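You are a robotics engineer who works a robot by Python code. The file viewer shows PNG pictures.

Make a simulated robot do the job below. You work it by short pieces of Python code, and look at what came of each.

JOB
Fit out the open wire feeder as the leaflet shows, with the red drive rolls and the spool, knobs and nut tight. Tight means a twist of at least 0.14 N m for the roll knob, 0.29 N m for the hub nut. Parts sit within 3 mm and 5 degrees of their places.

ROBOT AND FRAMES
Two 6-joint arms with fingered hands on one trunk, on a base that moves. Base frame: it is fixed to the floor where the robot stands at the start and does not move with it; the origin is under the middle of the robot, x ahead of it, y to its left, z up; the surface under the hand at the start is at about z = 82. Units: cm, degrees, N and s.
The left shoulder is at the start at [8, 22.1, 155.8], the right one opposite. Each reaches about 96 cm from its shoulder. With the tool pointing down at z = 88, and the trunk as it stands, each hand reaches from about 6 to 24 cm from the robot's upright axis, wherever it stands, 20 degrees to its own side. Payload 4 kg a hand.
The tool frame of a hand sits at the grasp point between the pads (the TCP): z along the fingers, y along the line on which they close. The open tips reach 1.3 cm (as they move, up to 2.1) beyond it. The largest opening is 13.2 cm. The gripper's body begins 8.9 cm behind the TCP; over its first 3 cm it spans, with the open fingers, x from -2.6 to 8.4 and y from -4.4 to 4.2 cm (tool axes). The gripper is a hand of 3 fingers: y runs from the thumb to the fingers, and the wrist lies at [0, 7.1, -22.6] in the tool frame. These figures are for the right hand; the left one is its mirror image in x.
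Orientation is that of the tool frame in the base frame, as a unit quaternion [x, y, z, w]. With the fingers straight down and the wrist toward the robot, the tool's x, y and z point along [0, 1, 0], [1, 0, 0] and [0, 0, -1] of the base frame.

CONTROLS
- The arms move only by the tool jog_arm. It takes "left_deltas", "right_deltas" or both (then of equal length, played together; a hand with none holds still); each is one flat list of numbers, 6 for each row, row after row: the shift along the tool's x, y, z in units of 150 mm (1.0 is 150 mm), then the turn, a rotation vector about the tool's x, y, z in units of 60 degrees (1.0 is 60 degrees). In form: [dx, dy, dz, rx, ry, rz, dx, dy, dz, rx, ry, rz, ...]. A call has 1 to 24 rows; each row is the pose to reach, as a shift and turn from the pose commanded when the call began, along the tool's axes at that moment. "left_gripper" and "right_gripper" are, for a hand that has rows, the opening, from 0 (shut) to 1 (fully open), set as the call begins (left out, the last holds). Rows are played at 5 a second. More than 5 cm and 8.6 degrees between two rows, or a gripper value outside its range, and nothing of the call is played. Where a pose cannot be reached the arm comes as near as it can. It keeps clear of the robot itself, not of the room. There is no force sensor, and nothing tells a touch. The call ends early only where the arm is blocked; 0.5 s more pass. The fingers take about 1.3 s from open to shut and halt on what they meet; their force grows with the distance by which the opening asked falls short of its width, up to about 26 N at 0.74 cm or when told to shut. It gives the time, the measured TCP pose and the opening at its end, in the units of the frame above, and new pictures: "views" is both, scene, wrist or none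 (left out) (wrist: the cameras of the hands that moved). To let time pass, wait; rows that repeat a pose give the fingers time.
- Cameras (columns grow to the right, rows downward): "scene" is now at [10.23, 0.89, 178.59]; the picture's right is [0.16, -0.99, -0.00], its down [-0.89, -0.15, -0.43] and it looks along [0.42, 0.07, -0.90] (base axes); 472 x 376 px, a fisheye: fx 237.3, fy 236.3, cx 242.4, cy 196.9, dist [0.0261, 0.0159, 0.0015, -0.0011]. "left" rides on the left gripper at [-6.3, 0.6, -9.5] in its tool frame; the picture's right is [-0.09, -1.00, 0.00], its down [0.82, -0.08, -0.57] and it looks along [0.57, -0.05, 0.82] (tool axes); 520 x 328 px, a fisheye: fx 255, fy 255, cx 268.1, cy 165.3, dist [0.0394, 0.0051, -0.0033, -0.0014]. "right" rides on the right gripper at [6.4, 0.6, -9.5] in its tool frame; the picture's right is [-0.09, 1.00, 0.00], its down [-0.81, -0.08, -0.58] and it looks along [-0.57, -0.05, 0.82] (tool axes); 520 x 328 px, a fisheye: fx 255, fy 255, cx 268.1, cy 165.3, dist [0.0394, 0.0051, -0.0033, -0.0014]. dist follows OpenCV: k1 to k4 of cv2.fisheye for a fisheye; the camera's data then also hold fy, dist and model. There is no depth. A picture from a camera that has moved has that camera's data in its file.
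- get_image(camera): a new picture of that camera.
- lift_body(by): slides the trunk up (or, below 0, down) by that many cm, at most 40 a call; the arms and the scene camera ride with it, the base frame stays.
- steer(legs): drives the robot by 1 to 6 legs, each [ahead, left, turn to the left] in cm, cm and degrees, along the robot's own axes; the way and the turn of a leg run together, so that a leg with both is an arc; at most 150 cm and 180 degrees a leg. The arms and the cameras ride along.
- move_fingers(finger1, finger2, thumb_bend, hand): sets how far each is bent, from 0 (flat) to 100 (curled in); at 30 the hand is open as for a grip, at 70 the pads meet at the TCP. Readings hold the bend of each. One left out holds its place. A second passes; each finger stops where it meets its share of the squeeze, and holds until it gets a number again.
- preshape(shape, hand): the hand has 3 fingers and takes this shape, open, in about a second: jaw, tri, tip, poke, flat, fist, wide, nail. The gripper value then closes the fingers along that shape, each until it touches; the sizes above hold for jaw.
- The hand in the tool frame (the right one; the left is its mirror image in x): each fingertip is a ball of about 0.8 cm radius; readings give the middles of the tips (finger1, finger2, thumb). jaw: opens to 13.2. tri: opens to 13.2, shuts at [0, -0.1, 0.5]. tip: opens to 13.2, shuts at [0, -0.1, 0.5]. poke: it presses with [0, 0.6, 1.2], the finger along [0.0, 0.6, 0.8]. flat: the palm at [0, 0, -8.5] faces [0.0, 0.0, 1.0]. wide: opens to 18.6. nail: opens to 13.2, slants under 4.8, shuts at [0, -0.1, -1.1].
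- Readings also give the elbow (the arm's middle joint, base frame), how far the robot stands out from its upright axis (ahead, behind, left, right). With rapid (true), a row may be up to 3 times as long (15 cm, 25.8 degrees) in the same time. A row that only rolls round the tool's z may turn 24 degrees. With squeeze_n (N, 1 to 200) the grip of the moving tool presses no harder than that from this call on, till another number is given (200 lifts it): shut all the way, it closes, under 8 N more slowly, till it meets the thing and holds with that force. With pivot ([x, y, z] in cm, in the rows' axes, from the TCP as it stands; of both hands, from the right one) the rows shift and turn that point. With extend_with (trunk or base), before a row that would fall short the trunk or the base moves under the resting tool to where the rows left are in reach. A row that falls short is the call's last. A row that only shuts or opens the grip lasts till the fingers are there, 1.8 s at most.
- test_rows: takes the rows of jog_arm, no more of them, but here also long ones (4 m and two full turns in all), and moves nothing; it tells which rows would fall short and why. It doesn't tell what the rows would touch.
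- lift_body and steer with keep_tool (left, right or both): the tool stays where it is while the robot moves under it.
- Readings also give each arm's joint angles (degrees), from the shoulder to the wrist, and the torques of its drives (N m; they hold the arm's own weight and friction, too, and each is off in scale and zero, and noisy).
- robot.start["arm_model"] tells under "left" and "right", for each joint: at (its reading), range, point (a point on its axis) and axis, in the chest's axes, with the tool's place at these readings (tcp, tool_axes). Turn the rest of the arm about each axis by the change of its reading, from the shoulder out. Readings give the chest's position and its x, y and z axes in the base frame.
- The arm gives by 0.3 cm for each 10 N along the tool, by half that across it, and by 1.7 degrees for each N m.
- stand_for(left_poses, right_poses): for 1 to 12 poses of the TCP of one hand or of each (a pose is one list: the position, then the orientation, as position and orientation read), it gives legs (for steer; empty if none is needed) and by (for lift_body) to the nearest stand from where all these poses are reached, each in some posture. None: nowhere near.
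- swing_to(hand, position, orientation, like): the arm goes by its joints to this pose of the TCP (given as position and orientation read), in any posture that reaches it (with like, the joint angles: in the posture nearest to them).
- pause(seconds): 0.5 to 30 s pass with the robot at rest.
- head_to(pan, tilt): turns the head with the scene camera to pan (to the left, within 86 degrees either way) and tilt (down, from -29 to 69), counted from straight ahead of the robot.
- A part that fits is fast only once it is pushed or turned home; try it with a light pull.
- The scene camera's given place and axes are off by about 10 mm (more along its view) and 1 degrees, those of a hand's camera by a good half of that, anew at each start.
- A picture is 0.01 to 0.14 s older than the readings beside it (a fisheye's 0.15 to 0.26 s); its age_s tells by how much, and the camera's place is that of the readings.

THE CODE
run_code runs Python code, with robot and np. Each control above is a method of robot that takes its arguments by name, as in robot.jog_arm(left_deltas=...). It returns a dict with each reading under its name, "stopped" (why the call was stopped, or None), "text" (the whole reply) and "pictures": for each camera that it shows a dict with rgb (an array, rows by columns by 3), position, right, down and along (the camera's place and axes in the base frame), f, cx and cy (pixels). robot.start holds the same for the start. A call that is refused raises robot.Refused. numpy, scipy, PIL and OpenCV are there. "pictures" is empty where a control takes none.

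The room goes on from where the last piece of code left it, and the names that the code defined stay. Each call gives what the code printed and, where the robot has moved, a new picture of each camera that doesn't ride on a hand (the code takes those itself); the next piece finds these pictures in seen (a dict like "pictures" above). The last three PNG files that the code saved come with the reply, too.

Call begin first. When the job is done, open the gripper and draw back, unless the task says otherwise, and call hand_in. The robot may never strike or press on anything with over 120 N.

Request:
begin()

```text
The code runs in /workdir/runs/start0.
t: 0.0
left_position: [60.03, 22.01, 94.28]
left_orientation: [0.707, 0.707, 0.001, -0.001]
left_gripper_width: 13.19
left_shape: jaw
left_bend: [30.0, 30.0, 30.0]
left_fingertips: [[-1.13, 7.45, 0.52], [1.17, 7.41, 0.53], [0.03, -7.49, 0.43]]
left_joint angles: [0.0, 38.9, 0.0, 37.1, 0.0, -115.8, 0.0]
left_joint torques: [-1.06, 14.28, 0.46, 8.01, 0.08, -0.34, 0.05]
left_elbow: [34.48, 22.04, 128.99]
right_position: [41.73, -65.36, 94.07]
right_orientation: [0.708, 0.707, 0.0, -0.001]
right_gripper_width: 13.16
right_shape: jaw
right_bend: [30.0, 30.0, 30.0]
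right_fingertips: [[1.24, 7.44, 0.46], [-1.24, 7.31, 0.55], [0.0, -7.48, 0.47]]
right_joint angles: [46.8, 40.6, 0.0, 33.6, -28.6, -102.4, -45.9]
right_joint torques: [-0.03, 13.21, 1.41, 5.32, -0.47, -0.6, -0.04]
right_elbow: [26.96, -41.95, 129.87]
trunk travel left (down, up): [-81.1, 2.9]
robot x, y, heading: [0.14, -0.02, 0.2]
stands out: [72.6, 29.0, 29.1, 70.8]
chest position: [0.5, -0.21, 155.83]
chest axes: [[1.0, 0.0, -0.0031], [0.0, 1.0, 0.0012], [0.0031, -0.0012, 1.0]]
head pan, tilt: [9.4, 64.6]
at 0 s; pictures: scene
```

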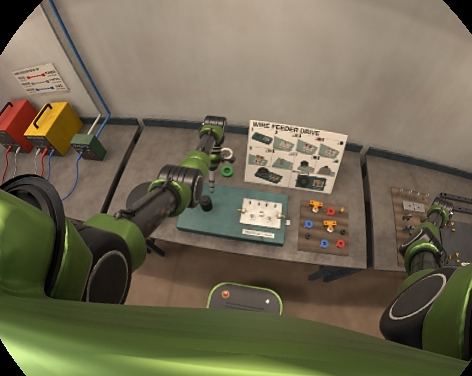

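```python
from PIL import Image
import cv2, json
print(robot.start.keys())
print(robot.start['arm_model'])
def save(p,name,scale=2,crop=None):
    im=Image.fromarray(p['rgb'])
    if crop: im=im.crop(crop)
    im=im.resize((int(im.width*scale),int(im.height*scale)),Image.LANCZOS)
    im.save(name)
P={}
for c in ['scene','left','right']:
    r=robot.get_image(camera=c)
    print(r.keys())
    p=r['pictures'][c]; P[c]=p
    print({k:v for k,v in p.items() if k!='rgb'})
save(P['scene'],'s.png',5,(120,100,380,280))
save(P['left'],'l.png',2)
save(P['right'],'r.png',2)
```

```text
dict_keys(['stopped', 'text', 't', 'left_position', 'left_orientation', 'left_gripper_width', 'left_shape', 'left_bend', 'left_fingertips', 'left_joint angles', 'left_joint torques', 'left_elbow', 'right_position', 'right_orientation', 'right_gripper_width', 'right_shape', 'right_bend', 'right_fingertips', 'right_joint angles', 'right_joint torques', 'right_elbow', 'trunk travel left (down, up)', 'robot x, y, heading', 'stands out', 'chest position', 'chest axes', 'head pan, tilt', 'pictures', 'arm_model'])
{'left': {'at': [0.03, 38.87, 0.0, 37.06, 0.01, -115.78, -0.01], 'range': [[-107.0, 107.0], [-66.0, 124.0], [0.0, 0.0], [2.0, 147.0], [-164.0, 164.0], [-115.0, 115.0], [-172.0, 172.0]], 'point': [[7.49, 22.28, 10.37], [7.52, 22.27, 0.01], [14.61, 22.26, -8.73], [34.09, 22.25, -26.72], [43.8, 22.25, -33.03], [66.38, 22.25, -38.61], [61.91, 22.24, -44.0]], 'axis': [[-0.0031, 0.0012, 1.0], [0.0004, -1.0, 0.0012], [0.0, 0.0, 0.0], [0.0004, -1.0, 0.0012], [-0.9708, -0.0001, 0.24], [0.0005, -1.0, 0.0013], [0.6383, 0.0013, 0.7698]], 'slides': [False, False, False, False, False, False, False], 'tcp': [59.44, 22.22, -61.21], 'tool_axes': [[-0.0003, 1.0, -0.0014], [1.0, 0.0003, 0.0058], [0.0058, -0.0014, -1.0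]]}, 'right': {'at': [46.76, 40.64, 0.0, 33.58, -28.56, -102.35, -45.85], 'range': [[-107.0, 107.0], [-66.0, 124.0], [0.0, 0.0], [2.0, 147.0], [-164.0, 164.0], [-115.0, 115.0], [-172.0, 172.0]], 'point': [[7.49, -21.88, 10.42], [7.52, -21.89, 0.06], [12.56, -27.24, -8.45], [26.3, -41.81, -25.84], [32.83, -48.74, -32.44], [48.18, -65.05, -38.7], [43.71, -65.06, -44.09]], 'axis': [[0.0031, -0.0012, -1.0], [-0.7284, -0.6851, -0.0014], [0.0, 0.0, 0.0], [-0.7284, -0.6851, -0.0014], [0.6601, -0.7013, -0.2692], [-0.5521, -0.6959, 0.4592], [-0.6388, -0.001, -0.7694]], 'slides': [False, False, False, False, False, False, False], 'tcp': [41.23, -65.08, -61.3], 'tool_axes': [[0.0, 1.0, -0.0013], [1.0, 0.0, 0.0052], [0.0052, -0.0013, -1.0]]}}
dict_keys(['stopped', 'text', 'taken', 'pictures'])
{'position': array([ 10.23,   0.89, 178.59]), 'right': array([ 0.1627, -0.9867, -0.0017]), 'down': array([-0.8927, -0.1465, -0.4261]), 'along': array([ 0.4202,  0.0709, -0.9047]), 'f': 237.3, 'cx': 242.4, 'cy': 196.9, 'fy': 236.3, 'dist': array([ 0.0261,  0.0159,  0.0015, -0.0011]), 'model': 'fisheye', 'age_s': 0.163}
dict_keys(['stopped', 'text', 'taken', 'pictures'])
{'position': array([ 60.53,  15.7 , 103.77]), 'right': array([-9.954e-01, -9.570e-02,  9.000e-04]), 'down': array([-0.0777,  0.8132,  0.5769]), 'along': array([-0.056 ,  0.5742, -0.8168]), 'f': 255.0, 'cx': 268.1, 'cy': 165.3, 'fy': 255.0, 'dist': array([ 0.0394,  0.0051, -0.0033, -0.0014]), 'model': 'fisheye', 'age_s': 0.235}
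dict_keys(['stopped', 'text', 'taken', 'pictures'])
{'position': array([ 42.34, -59.02, 103.58]), 'right': array([ 9.956e-01, -9.410e-02, -7.000e-04]), 'down': array([-0.0766, -0.8146,  0.575 ]), 'along': array([-0.0547, -0.5723, -0.8182]), 'f': 255.0, 'cx': 268.1, 'cy': 165.3, 'fy': 255.0, 'dist': array([ 0.0394,  0.0051, -0.0033, -0.0014]), 'model': 'fisheye', 'age_s': 0.163}
at 0 s; pictures: s.png, l.png, r.png
```

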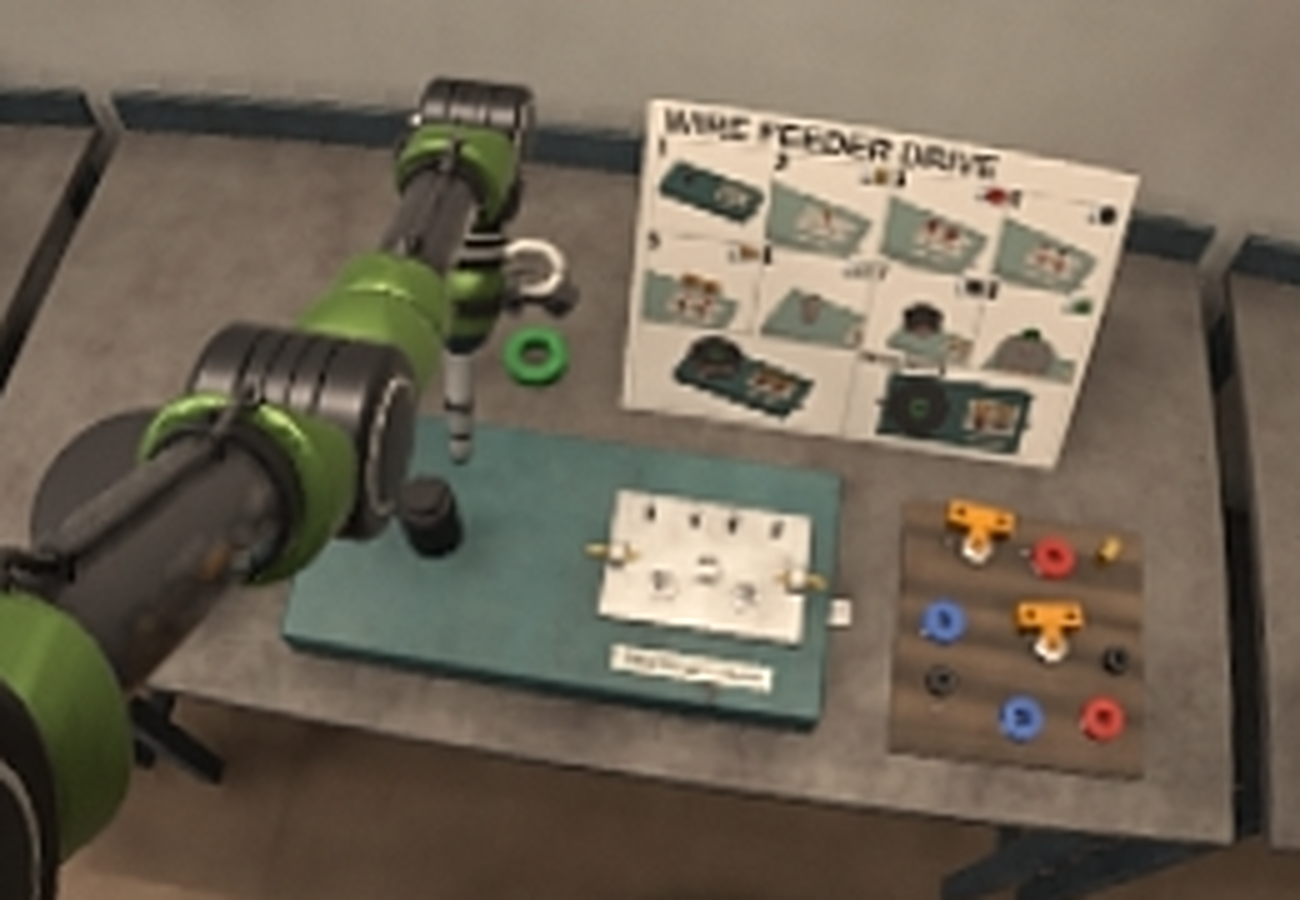

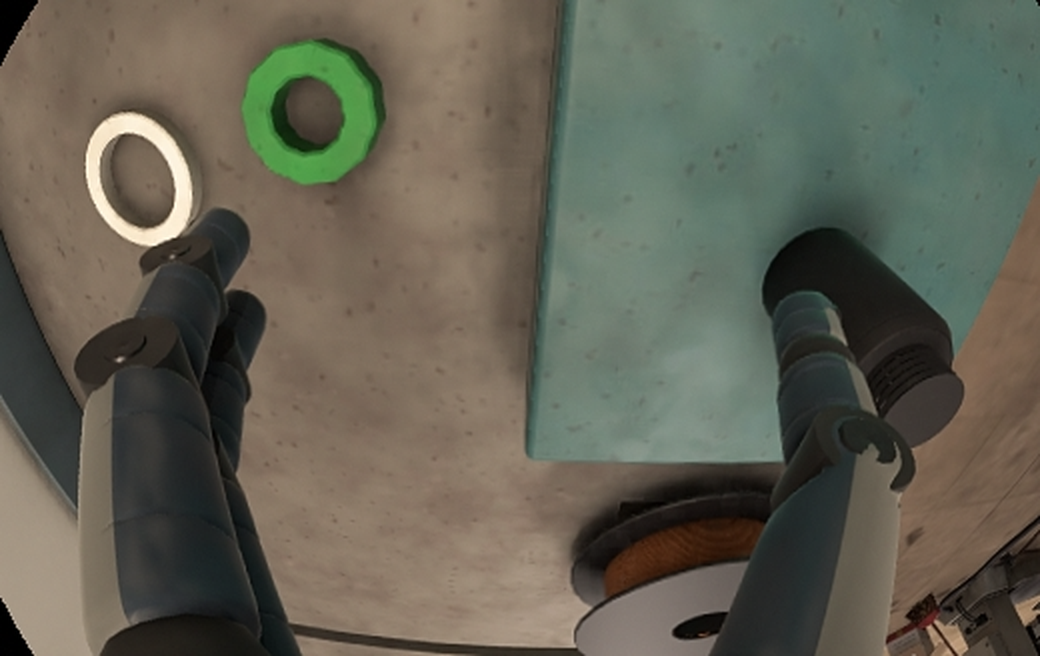

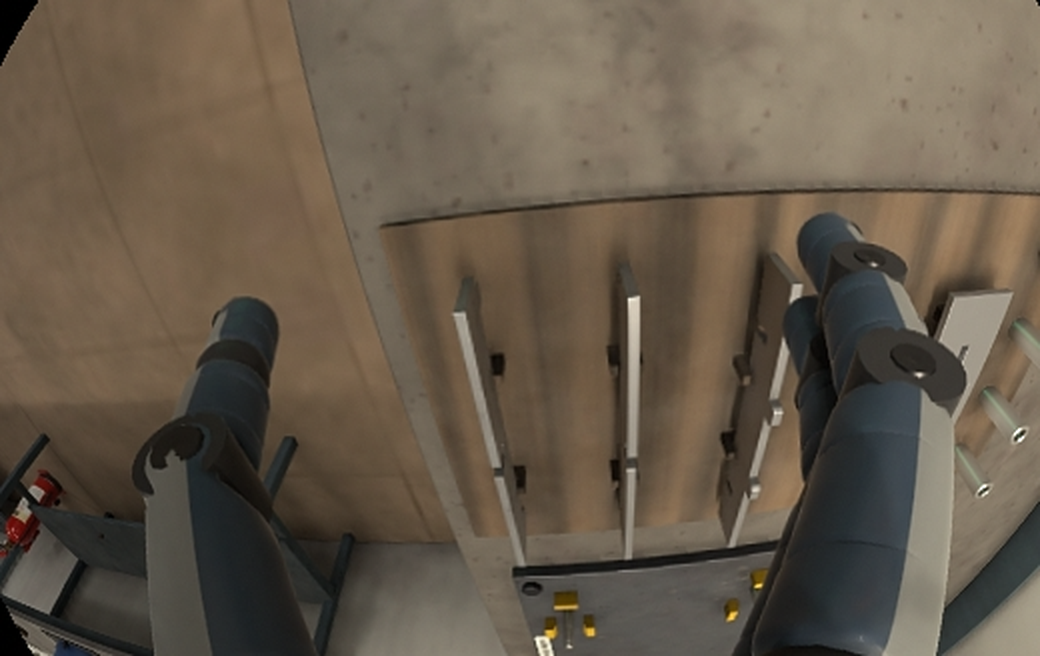

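```python
from scipy.spatial.transform import Rotation as Rot, Slerp
from scipy.optimize import least_squares
import time
np.set_printoptions(precision=2,suppress=True,linewidth=150)
def KD(p):
    return np.array([[p['f'],0,p['cx']],[0,p['fy'],p['cy']],[0,0,1.]]),np.array(p['dist'],float)
def camR(p):
    M=np.array([p['right'],p['down'],p['along']],float).T
    u,s,vt=np.linalg.svd(M); return u@vt
def ray_c(p,u,v):
    x=(u-p['cx'])/p['f']; y=(v-p['cy'])/p['fy']; td=np.hypot(x,y); k=p['dist']; t=td
    for _ in range(20):
        f=t*(1+k[0]*t**2+k[1]*t**4+k[2]*t**6+k[3]*t**8)-td
        t-=f/(1+3*k[0]*t**2+5*k[1]*t**4+7*k[2]*t**6+9*k[3]*t**8)
    if td<1e-9: return np.array([0,0,1.])
    return np.array([np.sin(t)*x/td,np.sin(t)*y/td,np.cos(t)])
def ray(p,u,v): return camR(p)@ray_c(p,u,v)
def onz(p,u,v,z):
    d=ray(p,u,v); o=np.array(p['position']); return o+d*(z-o[2])/d[2]
def proj_c(p,c):
    c=np.atleast_2d(c); r=np.hypot(c[:,0],c[:,1]); t=np.arctan2(r,c[:,2]); k=p['dist']
    td=t*(1+k[0]*t**2+k[1]*t**4+k[2]*t**6+k[3]*t**8); s=td/np.maximum(r,1e-9)
    return np.c_[p['cx']+p['f']*c[:,0]*s,p['cy']+p['fy']*c[:,1]*s]
def proj(p,X):
    X=np.atleast_2d(np.array(X,float)); return proj_c(p,(X-np.array(p['position']))@camR(p))
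def tri(obs):
    A=np.zeros((3,3)); b=np.zeros(3)
    for p,u,v in obs:
        d=ray(p,u,v); M=np.eye(3)-np.outer(d,d); A+=M; b+=M@np.array(p['position'])
    X=np.linalg.solve(A,b)
    return X,[np.round(proj(p,X)[0]-[u,v],1) for p,u,v in obs]
S=P['scene']
def sp(u,v): return (120+u/5,100+v/5)
for n,(u,v,z) in dict(leafBL=(625,408,82),leafBR=(1055,468,82),nut=(535,355,83),washer=(533,268,82.5),hub=(435,535,85),plateTL=(617,490,86),plateBR=(802,643,86),boardTL=(903,500,82),boardBR=(1142,778,82),tablefront=(700,770,82),tableR=(1230,842,82),spool=(120,500,88),baseFL=(283,635,85),baseFR=(818,718,85)).items():
    print(n,onz(S,*sp(u,v),z))
AM=robot.start['arm_model']
def fk_chest(h,q):
    m=AM[h]; R=np.eye(3); t=np.zeros(3); pts=[]
    for i in range(7):
        a=np.array(m['axis'][i]); pt=np.array(m['point'][i])
        pts.append(R@pt+t)
        if np.linalg.norm(a)<.5: continue
        Ri=Rot.from_rotvec(a/np.linalg.norm(a)*np.radians(q[i]-m['at'][i])).as_matrix()
        t=t+R@(pt-Ri@pt); R=R@Ri
    return R@np.array(m['tcp'])+t, R@np.array(m['tool_axes']).T, pts
st=dict(robot.start)
print(fk_chest('left',st['left_joint angles'])[0]@np.array(st['chest axes'])+st['chest position'])
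```

```text
leafBL [63.08  8.55 82.  ]
leafBR [ 63.59 -32.61  82.  ]
nut [66.84 17.76 83.  ]
washer [77.13 20.04 82.5 ]
hub [46.47 22.48 85.  ]
plateTL [52.79  7.63 86.  ]
plateBR [41.5  -9.61 86.  ]
boardTL [ 57.84 -17.95  82.  ]
boardBR [ 34.66 -41.49  82.  ]
tablefront [30.55 -2.92 82.  ]
tableR [ 29.68 -50.33  82.  ]
spool [43.74 50.75 88.  ]
baseFL [35.25 33.38 85.  ]
baseFR [ 35.61 -11.74  85.  ]
[59.8  22.06 94.51]
at 0 s; pictures: none, as the robot has not moved
```

```python
IDX=[0,1,3,4,5,6]
def rodr(a,th):
    K=np.array([[0,-a[2],a[1]],[a[2],0,-a[0]],[-a[1],a[0],0]])
    return np.eye(3)+np.sin(th)*K+(1-np.cos(th))*K@K
MD={}
for h in ['left','right']:
    m=AM[h]; ax=np.array(m['axis'],float); n=np.linalg.norm(ax,axis=1); ax[n>.5]/=n[n>.5,None]
    u,s,vt=np.linalg.svd(np.array(m['tool_axes']).T)
    MD[h]=dict(ax=ax,pt=np.array(m['point'],float),at=np.array(m['at']),rg=np.array(m['range']),tcp=np.array(m['tcp']),R=u@vt)
def fkj(h,q):
    m=MD[h]; R=np.eye(3); t=np.zeros(3); ps=[];As=[]
    for i in IDX:
        a=m['ax'][i]; pt=m['pt'][i]
        ps.append(R@pt+t); As.append(R@a)
        Ri=rodr(a,np.radians(q[i]-m['at'][i]))
        t=t+R@(pt-Ri@pt); R=R@Ri
    p=R@m['tcp']+t; ps=np.array(ps); As=np.array(As)
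    J=np.vstack([np.cross(As,p-ps).T,As.T*20])
    return p,R@m['R'],J,ps
def ik1(h,p,R,q0,chest=None,lim=False):
    cp=np.array(st['chest position'] if chest is None else chest); CA=np.array(st['chest axes'])
    pc=CA@(np.array(p)-cp); Rc=CA@R; q=np.array(q0,float)
    for it in range(60):
        pp,RR,J,_=fkj(h,q)
        e=np.r_[pc-pp,20*Rot.from_matrix(Rc@RR.T).as_rotvec()]
        if np.linalg.norm(e)<.01: return q
        dq=np.degrees(np.linalg.solve(J.T@J+0.05*np.eye(6),J.T@e)); mx=np.abs(dq).max()
        if mx>25: dq*=25/mx
        q[IDX]+=dq
    return None
def margin(h,q):
    rg=MD[h]['rg']; return min(min(q[i]-rg[i,0],rg[i,1]-q[i]) for i in IDX)
def ikall(h,p,R,chest=None):
    out=[]
    for q5,q6,q7 in [(0,-60,0),(90,-60,90),(-90,-60,-90),(90,60,-90),(-90,60,90),(150,40,0),(-150,40,0),(0,-40,170)]:
        q=ik1(h,p,R,[0,40,0,50,q5,q6,q7],chest)
        if q is None: continue
        q=(q+180)%360-180
        if not any(np.abs(q-o).max()<2 for o in out): out.append(q)
    return sorted(out,key=lambda q:-margin(h,q))
def down(yaw):
    # yaw: direction (deg, base) of tool y (thumb->fingers)
    c,s=np.cos(np.radians(yaw)),np.sin(np.radians(yaw))
    y=np.array([c,s,0]); z=np.array([0,0,-1.]); return np.c_[np.cross(y,z),y,z]
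t0=time.time()
for h,p in [('right',[47,0,90]),('right',[46,-30,85]),('left',[47,0,90]),('left',[46,22,92]),('left',[70,19,84])]:
    for dz in [0,-15,-30]:
        ch=np.array(st['chest position'])+[0,0,dz]
        s=''
        for yaw in range(0,360,30):
            o=ikall(h,p,down(yaw),ch)
            s+=' %d:%s'%(yaw,'%d'%margin(h,o[0]) if o else 'x')
        print(h,p,dz,s)
print(time.time()-t0)
```

```text
right [47, 0, 90] 0  0:0 30:-2 60:0 90:9 120:24 150:42 180:36 210:-7 240:37 270:41 300:23 330:9
right [47, 0, 90] -15  0:-24 30:-29 60:-24 90:-11 120:5 150:22 180:24 210:-7 240:25 270:22 300:4 330:-11
right [47, 0, 90] -30  0:-42 30:-51 60:-42 90:-26 120:-10 150:3 180:13 210:-7 240:13 270:2 300:-11 330:-27
right [46, -30, 85] 0  0:1 30:7 60:18 90:35 120:54 150:25 180:14 210:56 240:39 270:21 300:9 330:2
right [46, -30, 85] -15  0:-24 30:-16 60:-2 90:15 120:34 150:15 180:7 210:37 240:19 270:1 300:-13 330:-23
right [46, -30, 85] -30  0:-47 30:-35 60:-19 90:-2 120:12 150:8 180:2 210:15 240:0 270:-15 300:-31 330:-45
left [47, 0, 90] 0  0:0 30:9 60:23 90:41 120:37 150:-7 180:35 210:42 240:24 270:9 300:0 330:-2
left [47, 0, 90] -15  0:-24 30:-11 60:4 90:21 120:25 150:-7 180:24 210:22 240:5 270:-11 300:-24 330:-29
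left [47, 0, 90] -30  0:-42 30:-27 60:-11 90:2 120:13 150:-7 180:13 210:3 240:-10 270:-26 300:-42 330:-51
left [46, 22, 92] 0  0:-12 30:-8 60:2 90:18 120:37 150:35 180:-7 210:35 240:37 270:18 300:2 330:-8
left [46, 22, 92] -15  0:-37 30:-31 60:-17 90:0 120:17 150:24 180:-7 210:24 240:17 270:0 300:-17 330:-31
left [46, 22, 92] -30  0:-60 30:-47 60:-31 90:-16 120:-3 150:6 180:-7 210:6 240:-3 270:-16 300:-31 330:-47
left [70, 19, 84] 0  0:x 30:x 60:x 90:x 120:x 150:x 180:x 210:x 240:x 270:x 300:x 330:x
left [70, 19, 84] -15  0:x 30:x 60:x 90:30 120:44 150:29 180:-3 210:36 240:41 270:24 300:x 330:x
left [70, 19, 84] -30  0:-1 30:-10 60:-2 90:10 120:24 150:20 180:-5 210:25 240:22 270:7 300:-4 330:-11
17.94228982925415
at 0 s; pictures: none, as the robot has not moved
```

```python
CMD={}
def upd(r):
    global st
    for k,v in r.items():
        if k not in('pictures','text'): st[k]=v
    return r
def pose(h): return np.array(st[h+'_position'],float),Rot.from_quat(st[h+'_orientation']).as_matrix()
def sync(h): CMD[h]=pose(h)
for h in ['left','right']: sync(h)
def Q(h): return np.array(st[h+'_joint angles'],float)
def interp(p0,R0,p1,R1,ds,da):
    rv=Rot.from_matrix(R0.T@R1).as_rotvec()
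    n=max(1,int(np.ceil(max(np.linalg.norm(p1-p0)/ds,np.degrees(np.linalg.norm(rv))/da)-1e-6)))
    return [(p0+(p1-p0)*i/n,R0@Rot.from_rotvec(rv*i/n).as_matrix()) for i in range(1,n+1)]
def check(h,path,q=None):
    q=Q(h) if q is None else q; mn=999; mj=0
    for p,R in path:
        q2=ik1(h,p,R,q)
        if q2 is None: return -999,999,q
        mj=max(mj,np.abs(q2-q).max()); q=q2; mn=min(mn,margin(h,q))
    return mn,mj,q
def play(h,path,grip=None,sq=None,verbose=True):
    r=None
    for i in range(0,len(path),24):
        p0,R0=CMD[h]; rows=[]
        ch=path[i:i+24]
        for p,R in ch:
            rows+=list(R0.T@(p-p0)/15)+list(np.degrees(Rot.from_matrix(R0.T@R).as_rotvec())/60)
        kw={h+'_deltas':[float(x) for x in rows]}
        if grip is not None and i==0: kw[h+'_gripper']=float(grip)
        if sq is not None: kw['squeeze_n']=sq
        r=upd(robot.jog_arm(**kw)); CMD[h]=(ch[-1][0].copy(),ch[-1][1].copy())
        if r['stopped']:
            print('STOPPED',r['stopped']); sync(h); break
    if verbose: rep(h)
    return r
def err(h):
    p,R=pose(h); pc,Rc=CMD[h]
    return p-pc,np.degrees(Rot.from_matrix(R@Rc.T).as_rotvec())
def rep(h):
    p,R=pose(h); e,a=err(h)
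    print(h[0],'p',p,'yaw %.1f'%(np.degrees(np.arctan2(R[1,1],R[0,1]))%360),'err',e,a,'w',st[h+'_gripper_width'],'q',np.round(Q(h)).astype(int),'t',st['t'])
def go(h,p=None,R=None,grip=None,sq=None,ds=3.0,da=7,force=False,verbose=True,hold=0):
    p0,R0=CMD[h]; p=p0 if p is None else np.array(p,float); R=R0 if R is None else R
    path=interp(p0,R0,p,R,ds,da)
    mn,mj,q=check(h,path)
    if (mn<1 or mj>35) and not force: raise Exception('path bad margin %.1f jump %.1f q %s'%(mn,mj,q))
    return play(h,path+[path[-1]]*hold,grip,sq,verbose)
def rel(h,d,**k): return go(h,CMD[h][0]+np.array(d,float),**k)
def swing(h,p,R,like=None):
    if like is None:
        o=ikall(h,p,R); like=o[0]; print('margin',margin(h,like),like)
    r=upd(robot.swing_to(hand=h,position=[float(x) for x in p],orientation=[float(x) for x in Rot.from_matrix(R).as_quat()],like=[float(x) for x in like]))
    CMD[h]=(np.array(p,float),R.copy())
    if r['stopped']: print('STOPPED',r['stopped']); sync(h)
    rep(h); return r
PICS=[]
def pic(c):
    p=robot.get_image(camera=c)['pictures'][c]
    if c!='scene': p['tool']=pose(c); p['tips']=np.array(st[c+'_fingertips'])
    p['cam']=c; p['id']=len(PICS); PICS.append(p); return p
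def Rx(d): return Rot.from_euler('x',d,degrees=True).as_matrix()
def Ry(d): return Rot.from_euler('y',d,degrees=True).as_matrix()
def Rz(d): return Rot.from_euler('z',d,degrees=True).as_matrix()
for (u,v,y) in [(650,100,8.55),(1138,175,-32.6)]:
    d=ray(S,*sp(u,v)); o=S['position']
    print([ (o+d*(z-o[2])/d[2]) for z in (95,100,105,110)])
for h in ['left','right']:
    p0,R0=CMD[h]
    print(h,check(h,interp(p0,R0,p0+[0,0,16],Ry(-35)@R0,3,7)))
Rl=np.c_[[0,0,1.],[0,-1,0],[1,0,0]]
for y in (0,-12,-24):
    print(y,[(round(margin('right',q)),q) for q in ikall('right',[58,y,108],Ry(10)@Rl)])
```

```text
[array([89.94, 10.5 , 95.  ]), array([ 85.17,   9.92, 100.  ]), array([ 80.4 ,   9.35, 105.  ]), array([ 75.63,   8.77, 110.  ])]
[array([ 90.54, -37.87,  95.  ]), array([ 85.74, -35.55, 100.  ]), array([ 80.94, -33.23, 105.  ]), array([ 76.13, -30.91, 110.  ])]
left (np.float64(-9.421588338936445), np.float64(18.12081765028462), array([  -0.15,   14.04,    0.  ,  103.46,   -0.13, -122.5 ,    0.19]))
right (np.float64(-0.8324895101215333), np.float64(16.53742499479157), array([  58.44,   22.53,    0.  ,   90.62,   -4.74, -115.83,  -60.39]))
0 [(52, array([-28.45,  -9.21,   0.  ,  94.99,  73.48, -12.39,  21.75])), (14, array([ -28.43,   -9.21,    0.  ,   94.99, -106.57,   12.4 , -158.21]))]
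-12 [(47, array([ -6.25, -14.68,   0.  ,  99.8 ,  83.58, -34.08,   9.04])), (1, array([  -6.23,  -14.67,    0.  ,   99.79,  -96.43,   34.09, -170.94]))]
-24 [(49, array([ 17.89, -12.81,   0.  ,  98.23,  83.86, -58.03,   5.8 ])), (-2, array([  17.9 ,  -12.8 ,    0.  ,   98.21,  -96.15,   58.03, -174.19]))]
at 0 s; pictures: none, as the robot has not moved
```

```python
for h in ['left','right']:
    p0,R0=CMD[h]
    print(h,check(h,interp(p0,R0,p0+[5,0,14],Ry(-55)@R0,3,7)))
p0,R0=CMD['right']
go('right',p0+[5,0,16],Ry(-55)@R0,force=True)
p0,R0=CMD['left']
go('left',p0+[3,8,16],Ry(-55)@R0,force=True)
```

```text
left (np.float64(-2.8823281969496577), np.float64(15.350625283692963), array([ -0.16,   8.13,   0.  , 101.21,  -0.16, -94.35,   0.25]))
right (np.float64(9.30731168765557), np.float64(13.708077223030152), array([ 60.69,  18.76,   0.  ,  86.38,  13.15, -97.6 , -58.08]))
r p [ 46.66 -65.23 110.26] yaw 359.9 err [-0.07  0.13  0.19] [ 0.03 -0.17  0.05] w 13.16 q [  61   19    0   90   14 -101  -57] t 2.9
l p [60.14 21.95 94.17] yaw 360.0 err [ -2.89  -8.06 -16.11] [ 0.15 54.68  0.08] w 13.19 q [   0   39    0   37    0 -116    0] t 3.4
at 3 s; pictures: scene
```

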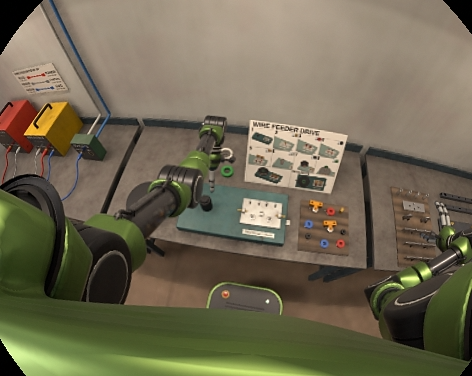

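```python
def rows_of(h,path):
    p0,R0=CMD[h]; rows=[]
    for p,R in path: rows+=list(R0.T@(p-p0)/15)+list(np.degrees(Rot.from_matrix(R0.T@R).as_rotvec())/60)
    return [float(x) for x in rows]
def play(h,path,grip=None,sq=None,verbose=True):
    global LAST
    r=None
    for i in range(0,len(path),24):
        ch=path[i:i+24]
        kw={h+'_deltas':rows_of(h,ch)}
        if grip is not None and i==0: kw[h+'_gripper']=float(grip)
        if sq is not None: kw['squeeze_n']=sq
        r=upd(robot.jog_arm(**kw)); CMD[h]=(ch[-1][0].copy(),ch[-1][1].copy()); LAST=r
        e,a=err(h)
        extra=[l for l in r['text'].split('\n') if l.split(':')[0] not in st]
        if extra: print('TEXT',extra)
        if r['stopped'] or np.linalg.norm(e)>2 or np.linalg.norm(a)>6:
            rep(h); sync(h); raise Exception('STOPPED %s'%r['stopped'])
    if verbose: rep(h)
    return r
sync('left')
p0,R0=CMD['left']
for dp,a in [([2,0,1],-12),([3,0,2],-20),([0,0,1],-10)]:
    path=interp(p0,R0,p0+dp,Ry(a)@R0,3,7)
    print(check('left',path)); print(robot.test_rows(left_deltas=rows_of('left',path))['text'])
```

```text
(np.float64(1.2016986319675311), np.float64(8.44157144468845), array([  -0.38,   31.21,    0.  ,   53.23,   -0.08, -112.16,    0.52]))
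every row is in reach
left fingertips at the last pose, as now bent (base frame): [[69.3, 21.0, 96.6], [69.3, 23.4, 96.6], [54.7, 22.2, 93.5]]
(np.float64(0.8544150664146031), np.float64(9.488124358242906), array([  -0.4 ,   26.08,    0.  ,   63.38,   -0.12, -109.17,    0.55]))
every row is in reach
left fingertips at the last pose, as now bent (base frame): [[70.1, 21.0, 98.6], [70.1, 23.4, 98.6], [56.1, 22.2, 93.5]]
(np.float64(-0.7489279154708299), np.float64(10.048942674437534), array([  -0.39,   28.67,    0.  ,   57.28,   -0.06, -115.67,    0.53]))
left hand would fall short: row 1, 2 (row 1: joint 5 at its end (1 is at the shoulder); short by 0.6 cm and 4.0 degrees; no clear posture reaches the last pose from here; it does with the base 0.0 cm ahead and 10.0 to the left; it does with the tool turned by [10.0, -11.0, 2.0] degrees about the base axes; with extend_with the robot looks for a place from which the rows are in reach)
left fingertips at the last pose, as now bent (base frame): [[67.4, 21.0, 96.4], [67.3, 23.4, 96.4], [52.7, 22.2, 93.8]]
at 3 s; pictures: scene
```

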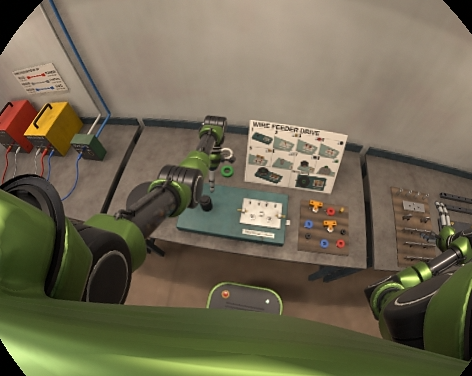

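```python
p0,R0=CMD['left']
go('left',p0+[4,0,2],Ry(-22)@R0,force=True)
go('left',p0+[12,8,18],Ry(-65)@R0,force=True)
swing('right',[52,-24,114],Ry(0)@Rl)
go('right',[59,-12,103],Ry(0)@Rl)
p=pic('right'); save(p,'r.png',3)
```

```text
l p [63.82 22.29 96.53] yaw 0.0 err [-0.32  0.34  0.36] [-0.38  0.07 -0.14] w 13.19 q [   0   25    0   66    0 -108    0] t 5.5
l p [ 71.76  30.32 112.49] yaw 0.5 err [-0.38  0.37  0.32] [-0.27  0.1  -0.09] w 13.19 q [ 10  15   0  95   5 -84 -10] t 7.3
margin 38.25752291974567 [ 22.8  -21.91   0.   108.74  91.6  -62.84  -3.5 ]
r p [ 52.04 -24.03 114.04] yaw 269.8 err [ 0.04 -0.03  0.04] [ 0.16  0.16 -0.16] w 13.16 q [ 23 -23   0 110  92 -63  -3] t 10.5
r p [ 58.84 -11.98 103.14] yaw 269.8 err [-0.16  0.02  0.14] [ 0.16  0.16 -0.16] w 13.16 q [ -6 -10   0  80 117 -38 -32] t 12.4
at 12 s; pictures: scene, r.png
```

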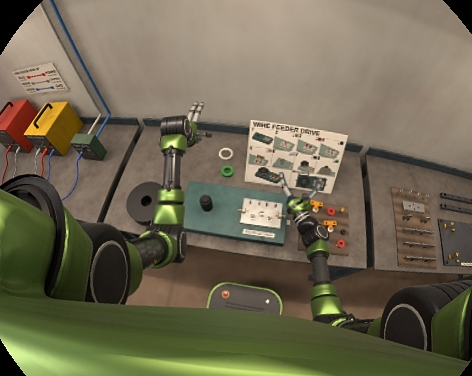

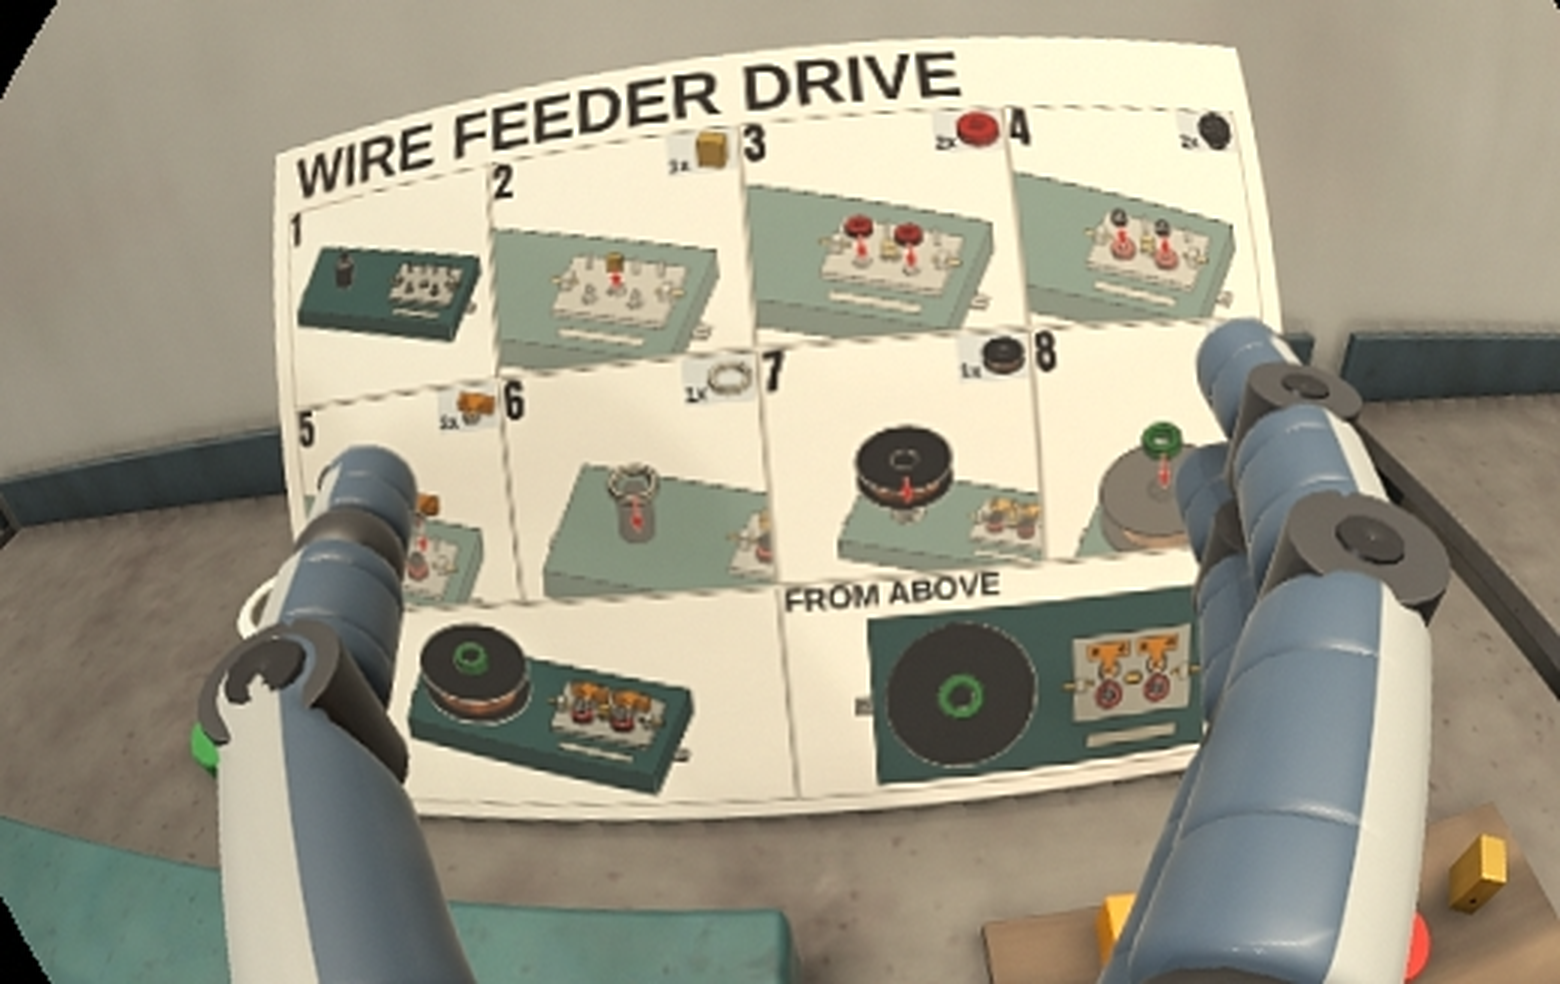

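```python
LP=[p]
go('right',[63,-2,100],Rl); LP.append(pic('right'))
go('right',[63,-22,100],Rl); LP.append(pic('right'))
save(LP[1],'a.png',4,(90,0,440,300)); save(LP[2],'b.png',4,(90,0,440,300))
```

```text
r p [ 63.08  -2.06 100.07] yaw 269.8 err [ 0.08 -0.06  0.07] [ 0.16  0.16 -0.16] w 13.16 q [-22   3   0  61 144 -31 -58] t 14.5
r p [ 63.1  -22.12  99.97] yaw 269.8 err [ 0.1  -0.12 -0.03] [ 0.16  0.16 -0.16] w 13.16 q [ 12   0   0  64 109 -56 -31] t 16.7
at 17 s; pictures: scene, a.png, b.png
```

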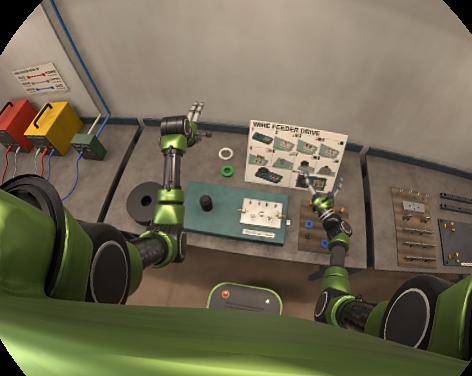

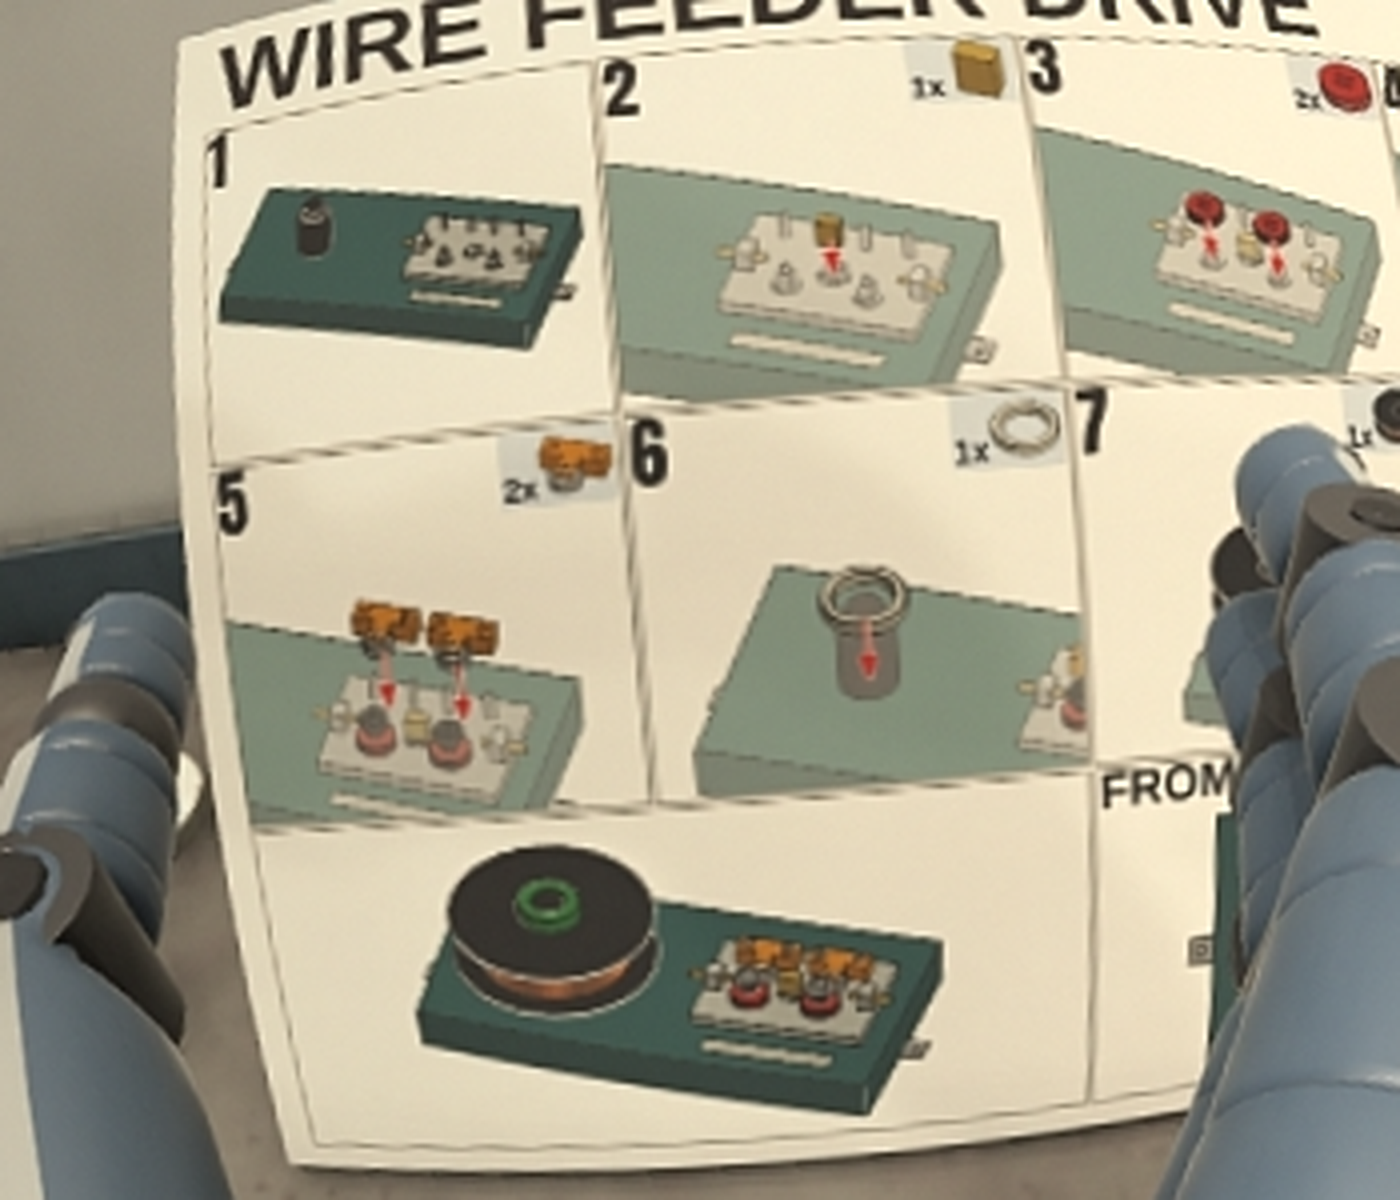

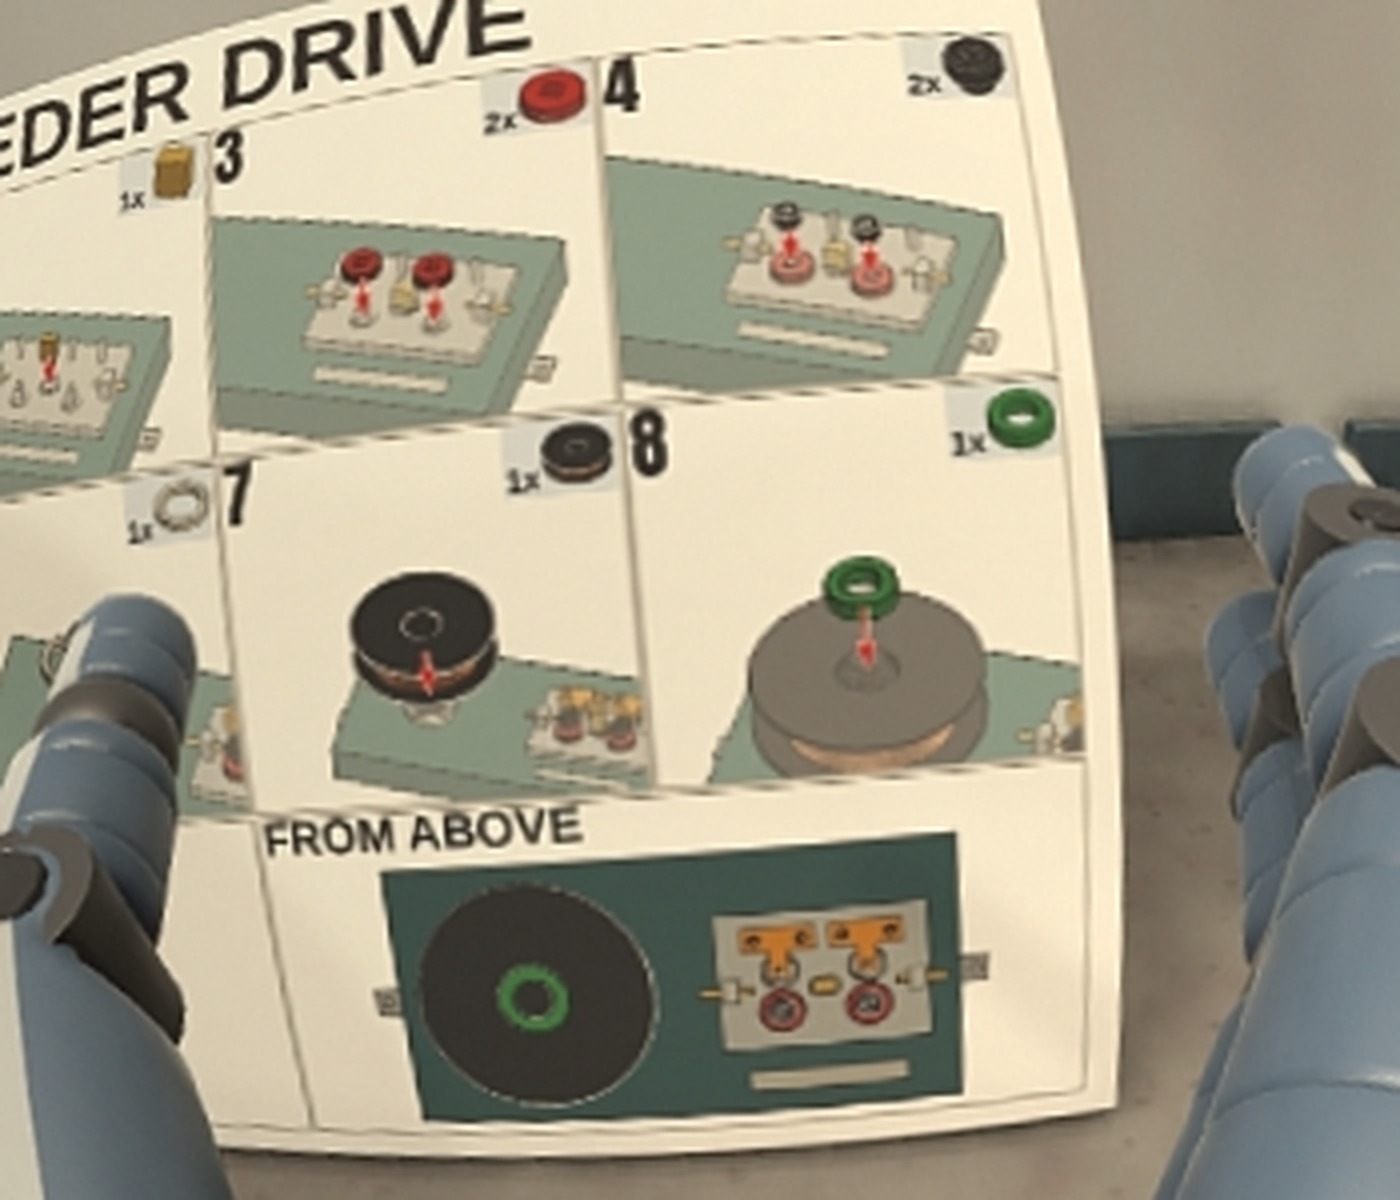

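```python
go('right',[52,-26,106],Rl)
go('right',[48,-29,98],down(270),ds=2.5,da=6)
B=[pic('right')]
go('right',[48,-2,100],down(270)); B.append(pic('right'))
save(B[0],'a.png',3); save(B[1],'b.png',3)
```

```text
r p [ 51.92 -25.88 106.18] yaw 269.8 err [-0.08  0.12  0.18] [ 0.16  0.32 -0.16] w 13.16 q [ 27 -18   0  93  96 -68 -16] t 18.3
r p [ 47.92 -28.85  98.02] yaw 269.9 err [-0.08  0.15  0.02] [ 0.23  0.23 -0.11] w 13.16 q [  19    6    0   93   40 -109   81] t 21.9
r p [ 48.09  -2.02 100.16] yaw 269.9 err [ 0.09 -0.02  0.16] [ 0.23  0.11 -0.11] w 13.16 q [-18   6   0  97  38 -88 112] t 24.9
at 25 s; pictures: scene, a.png, b.png
```

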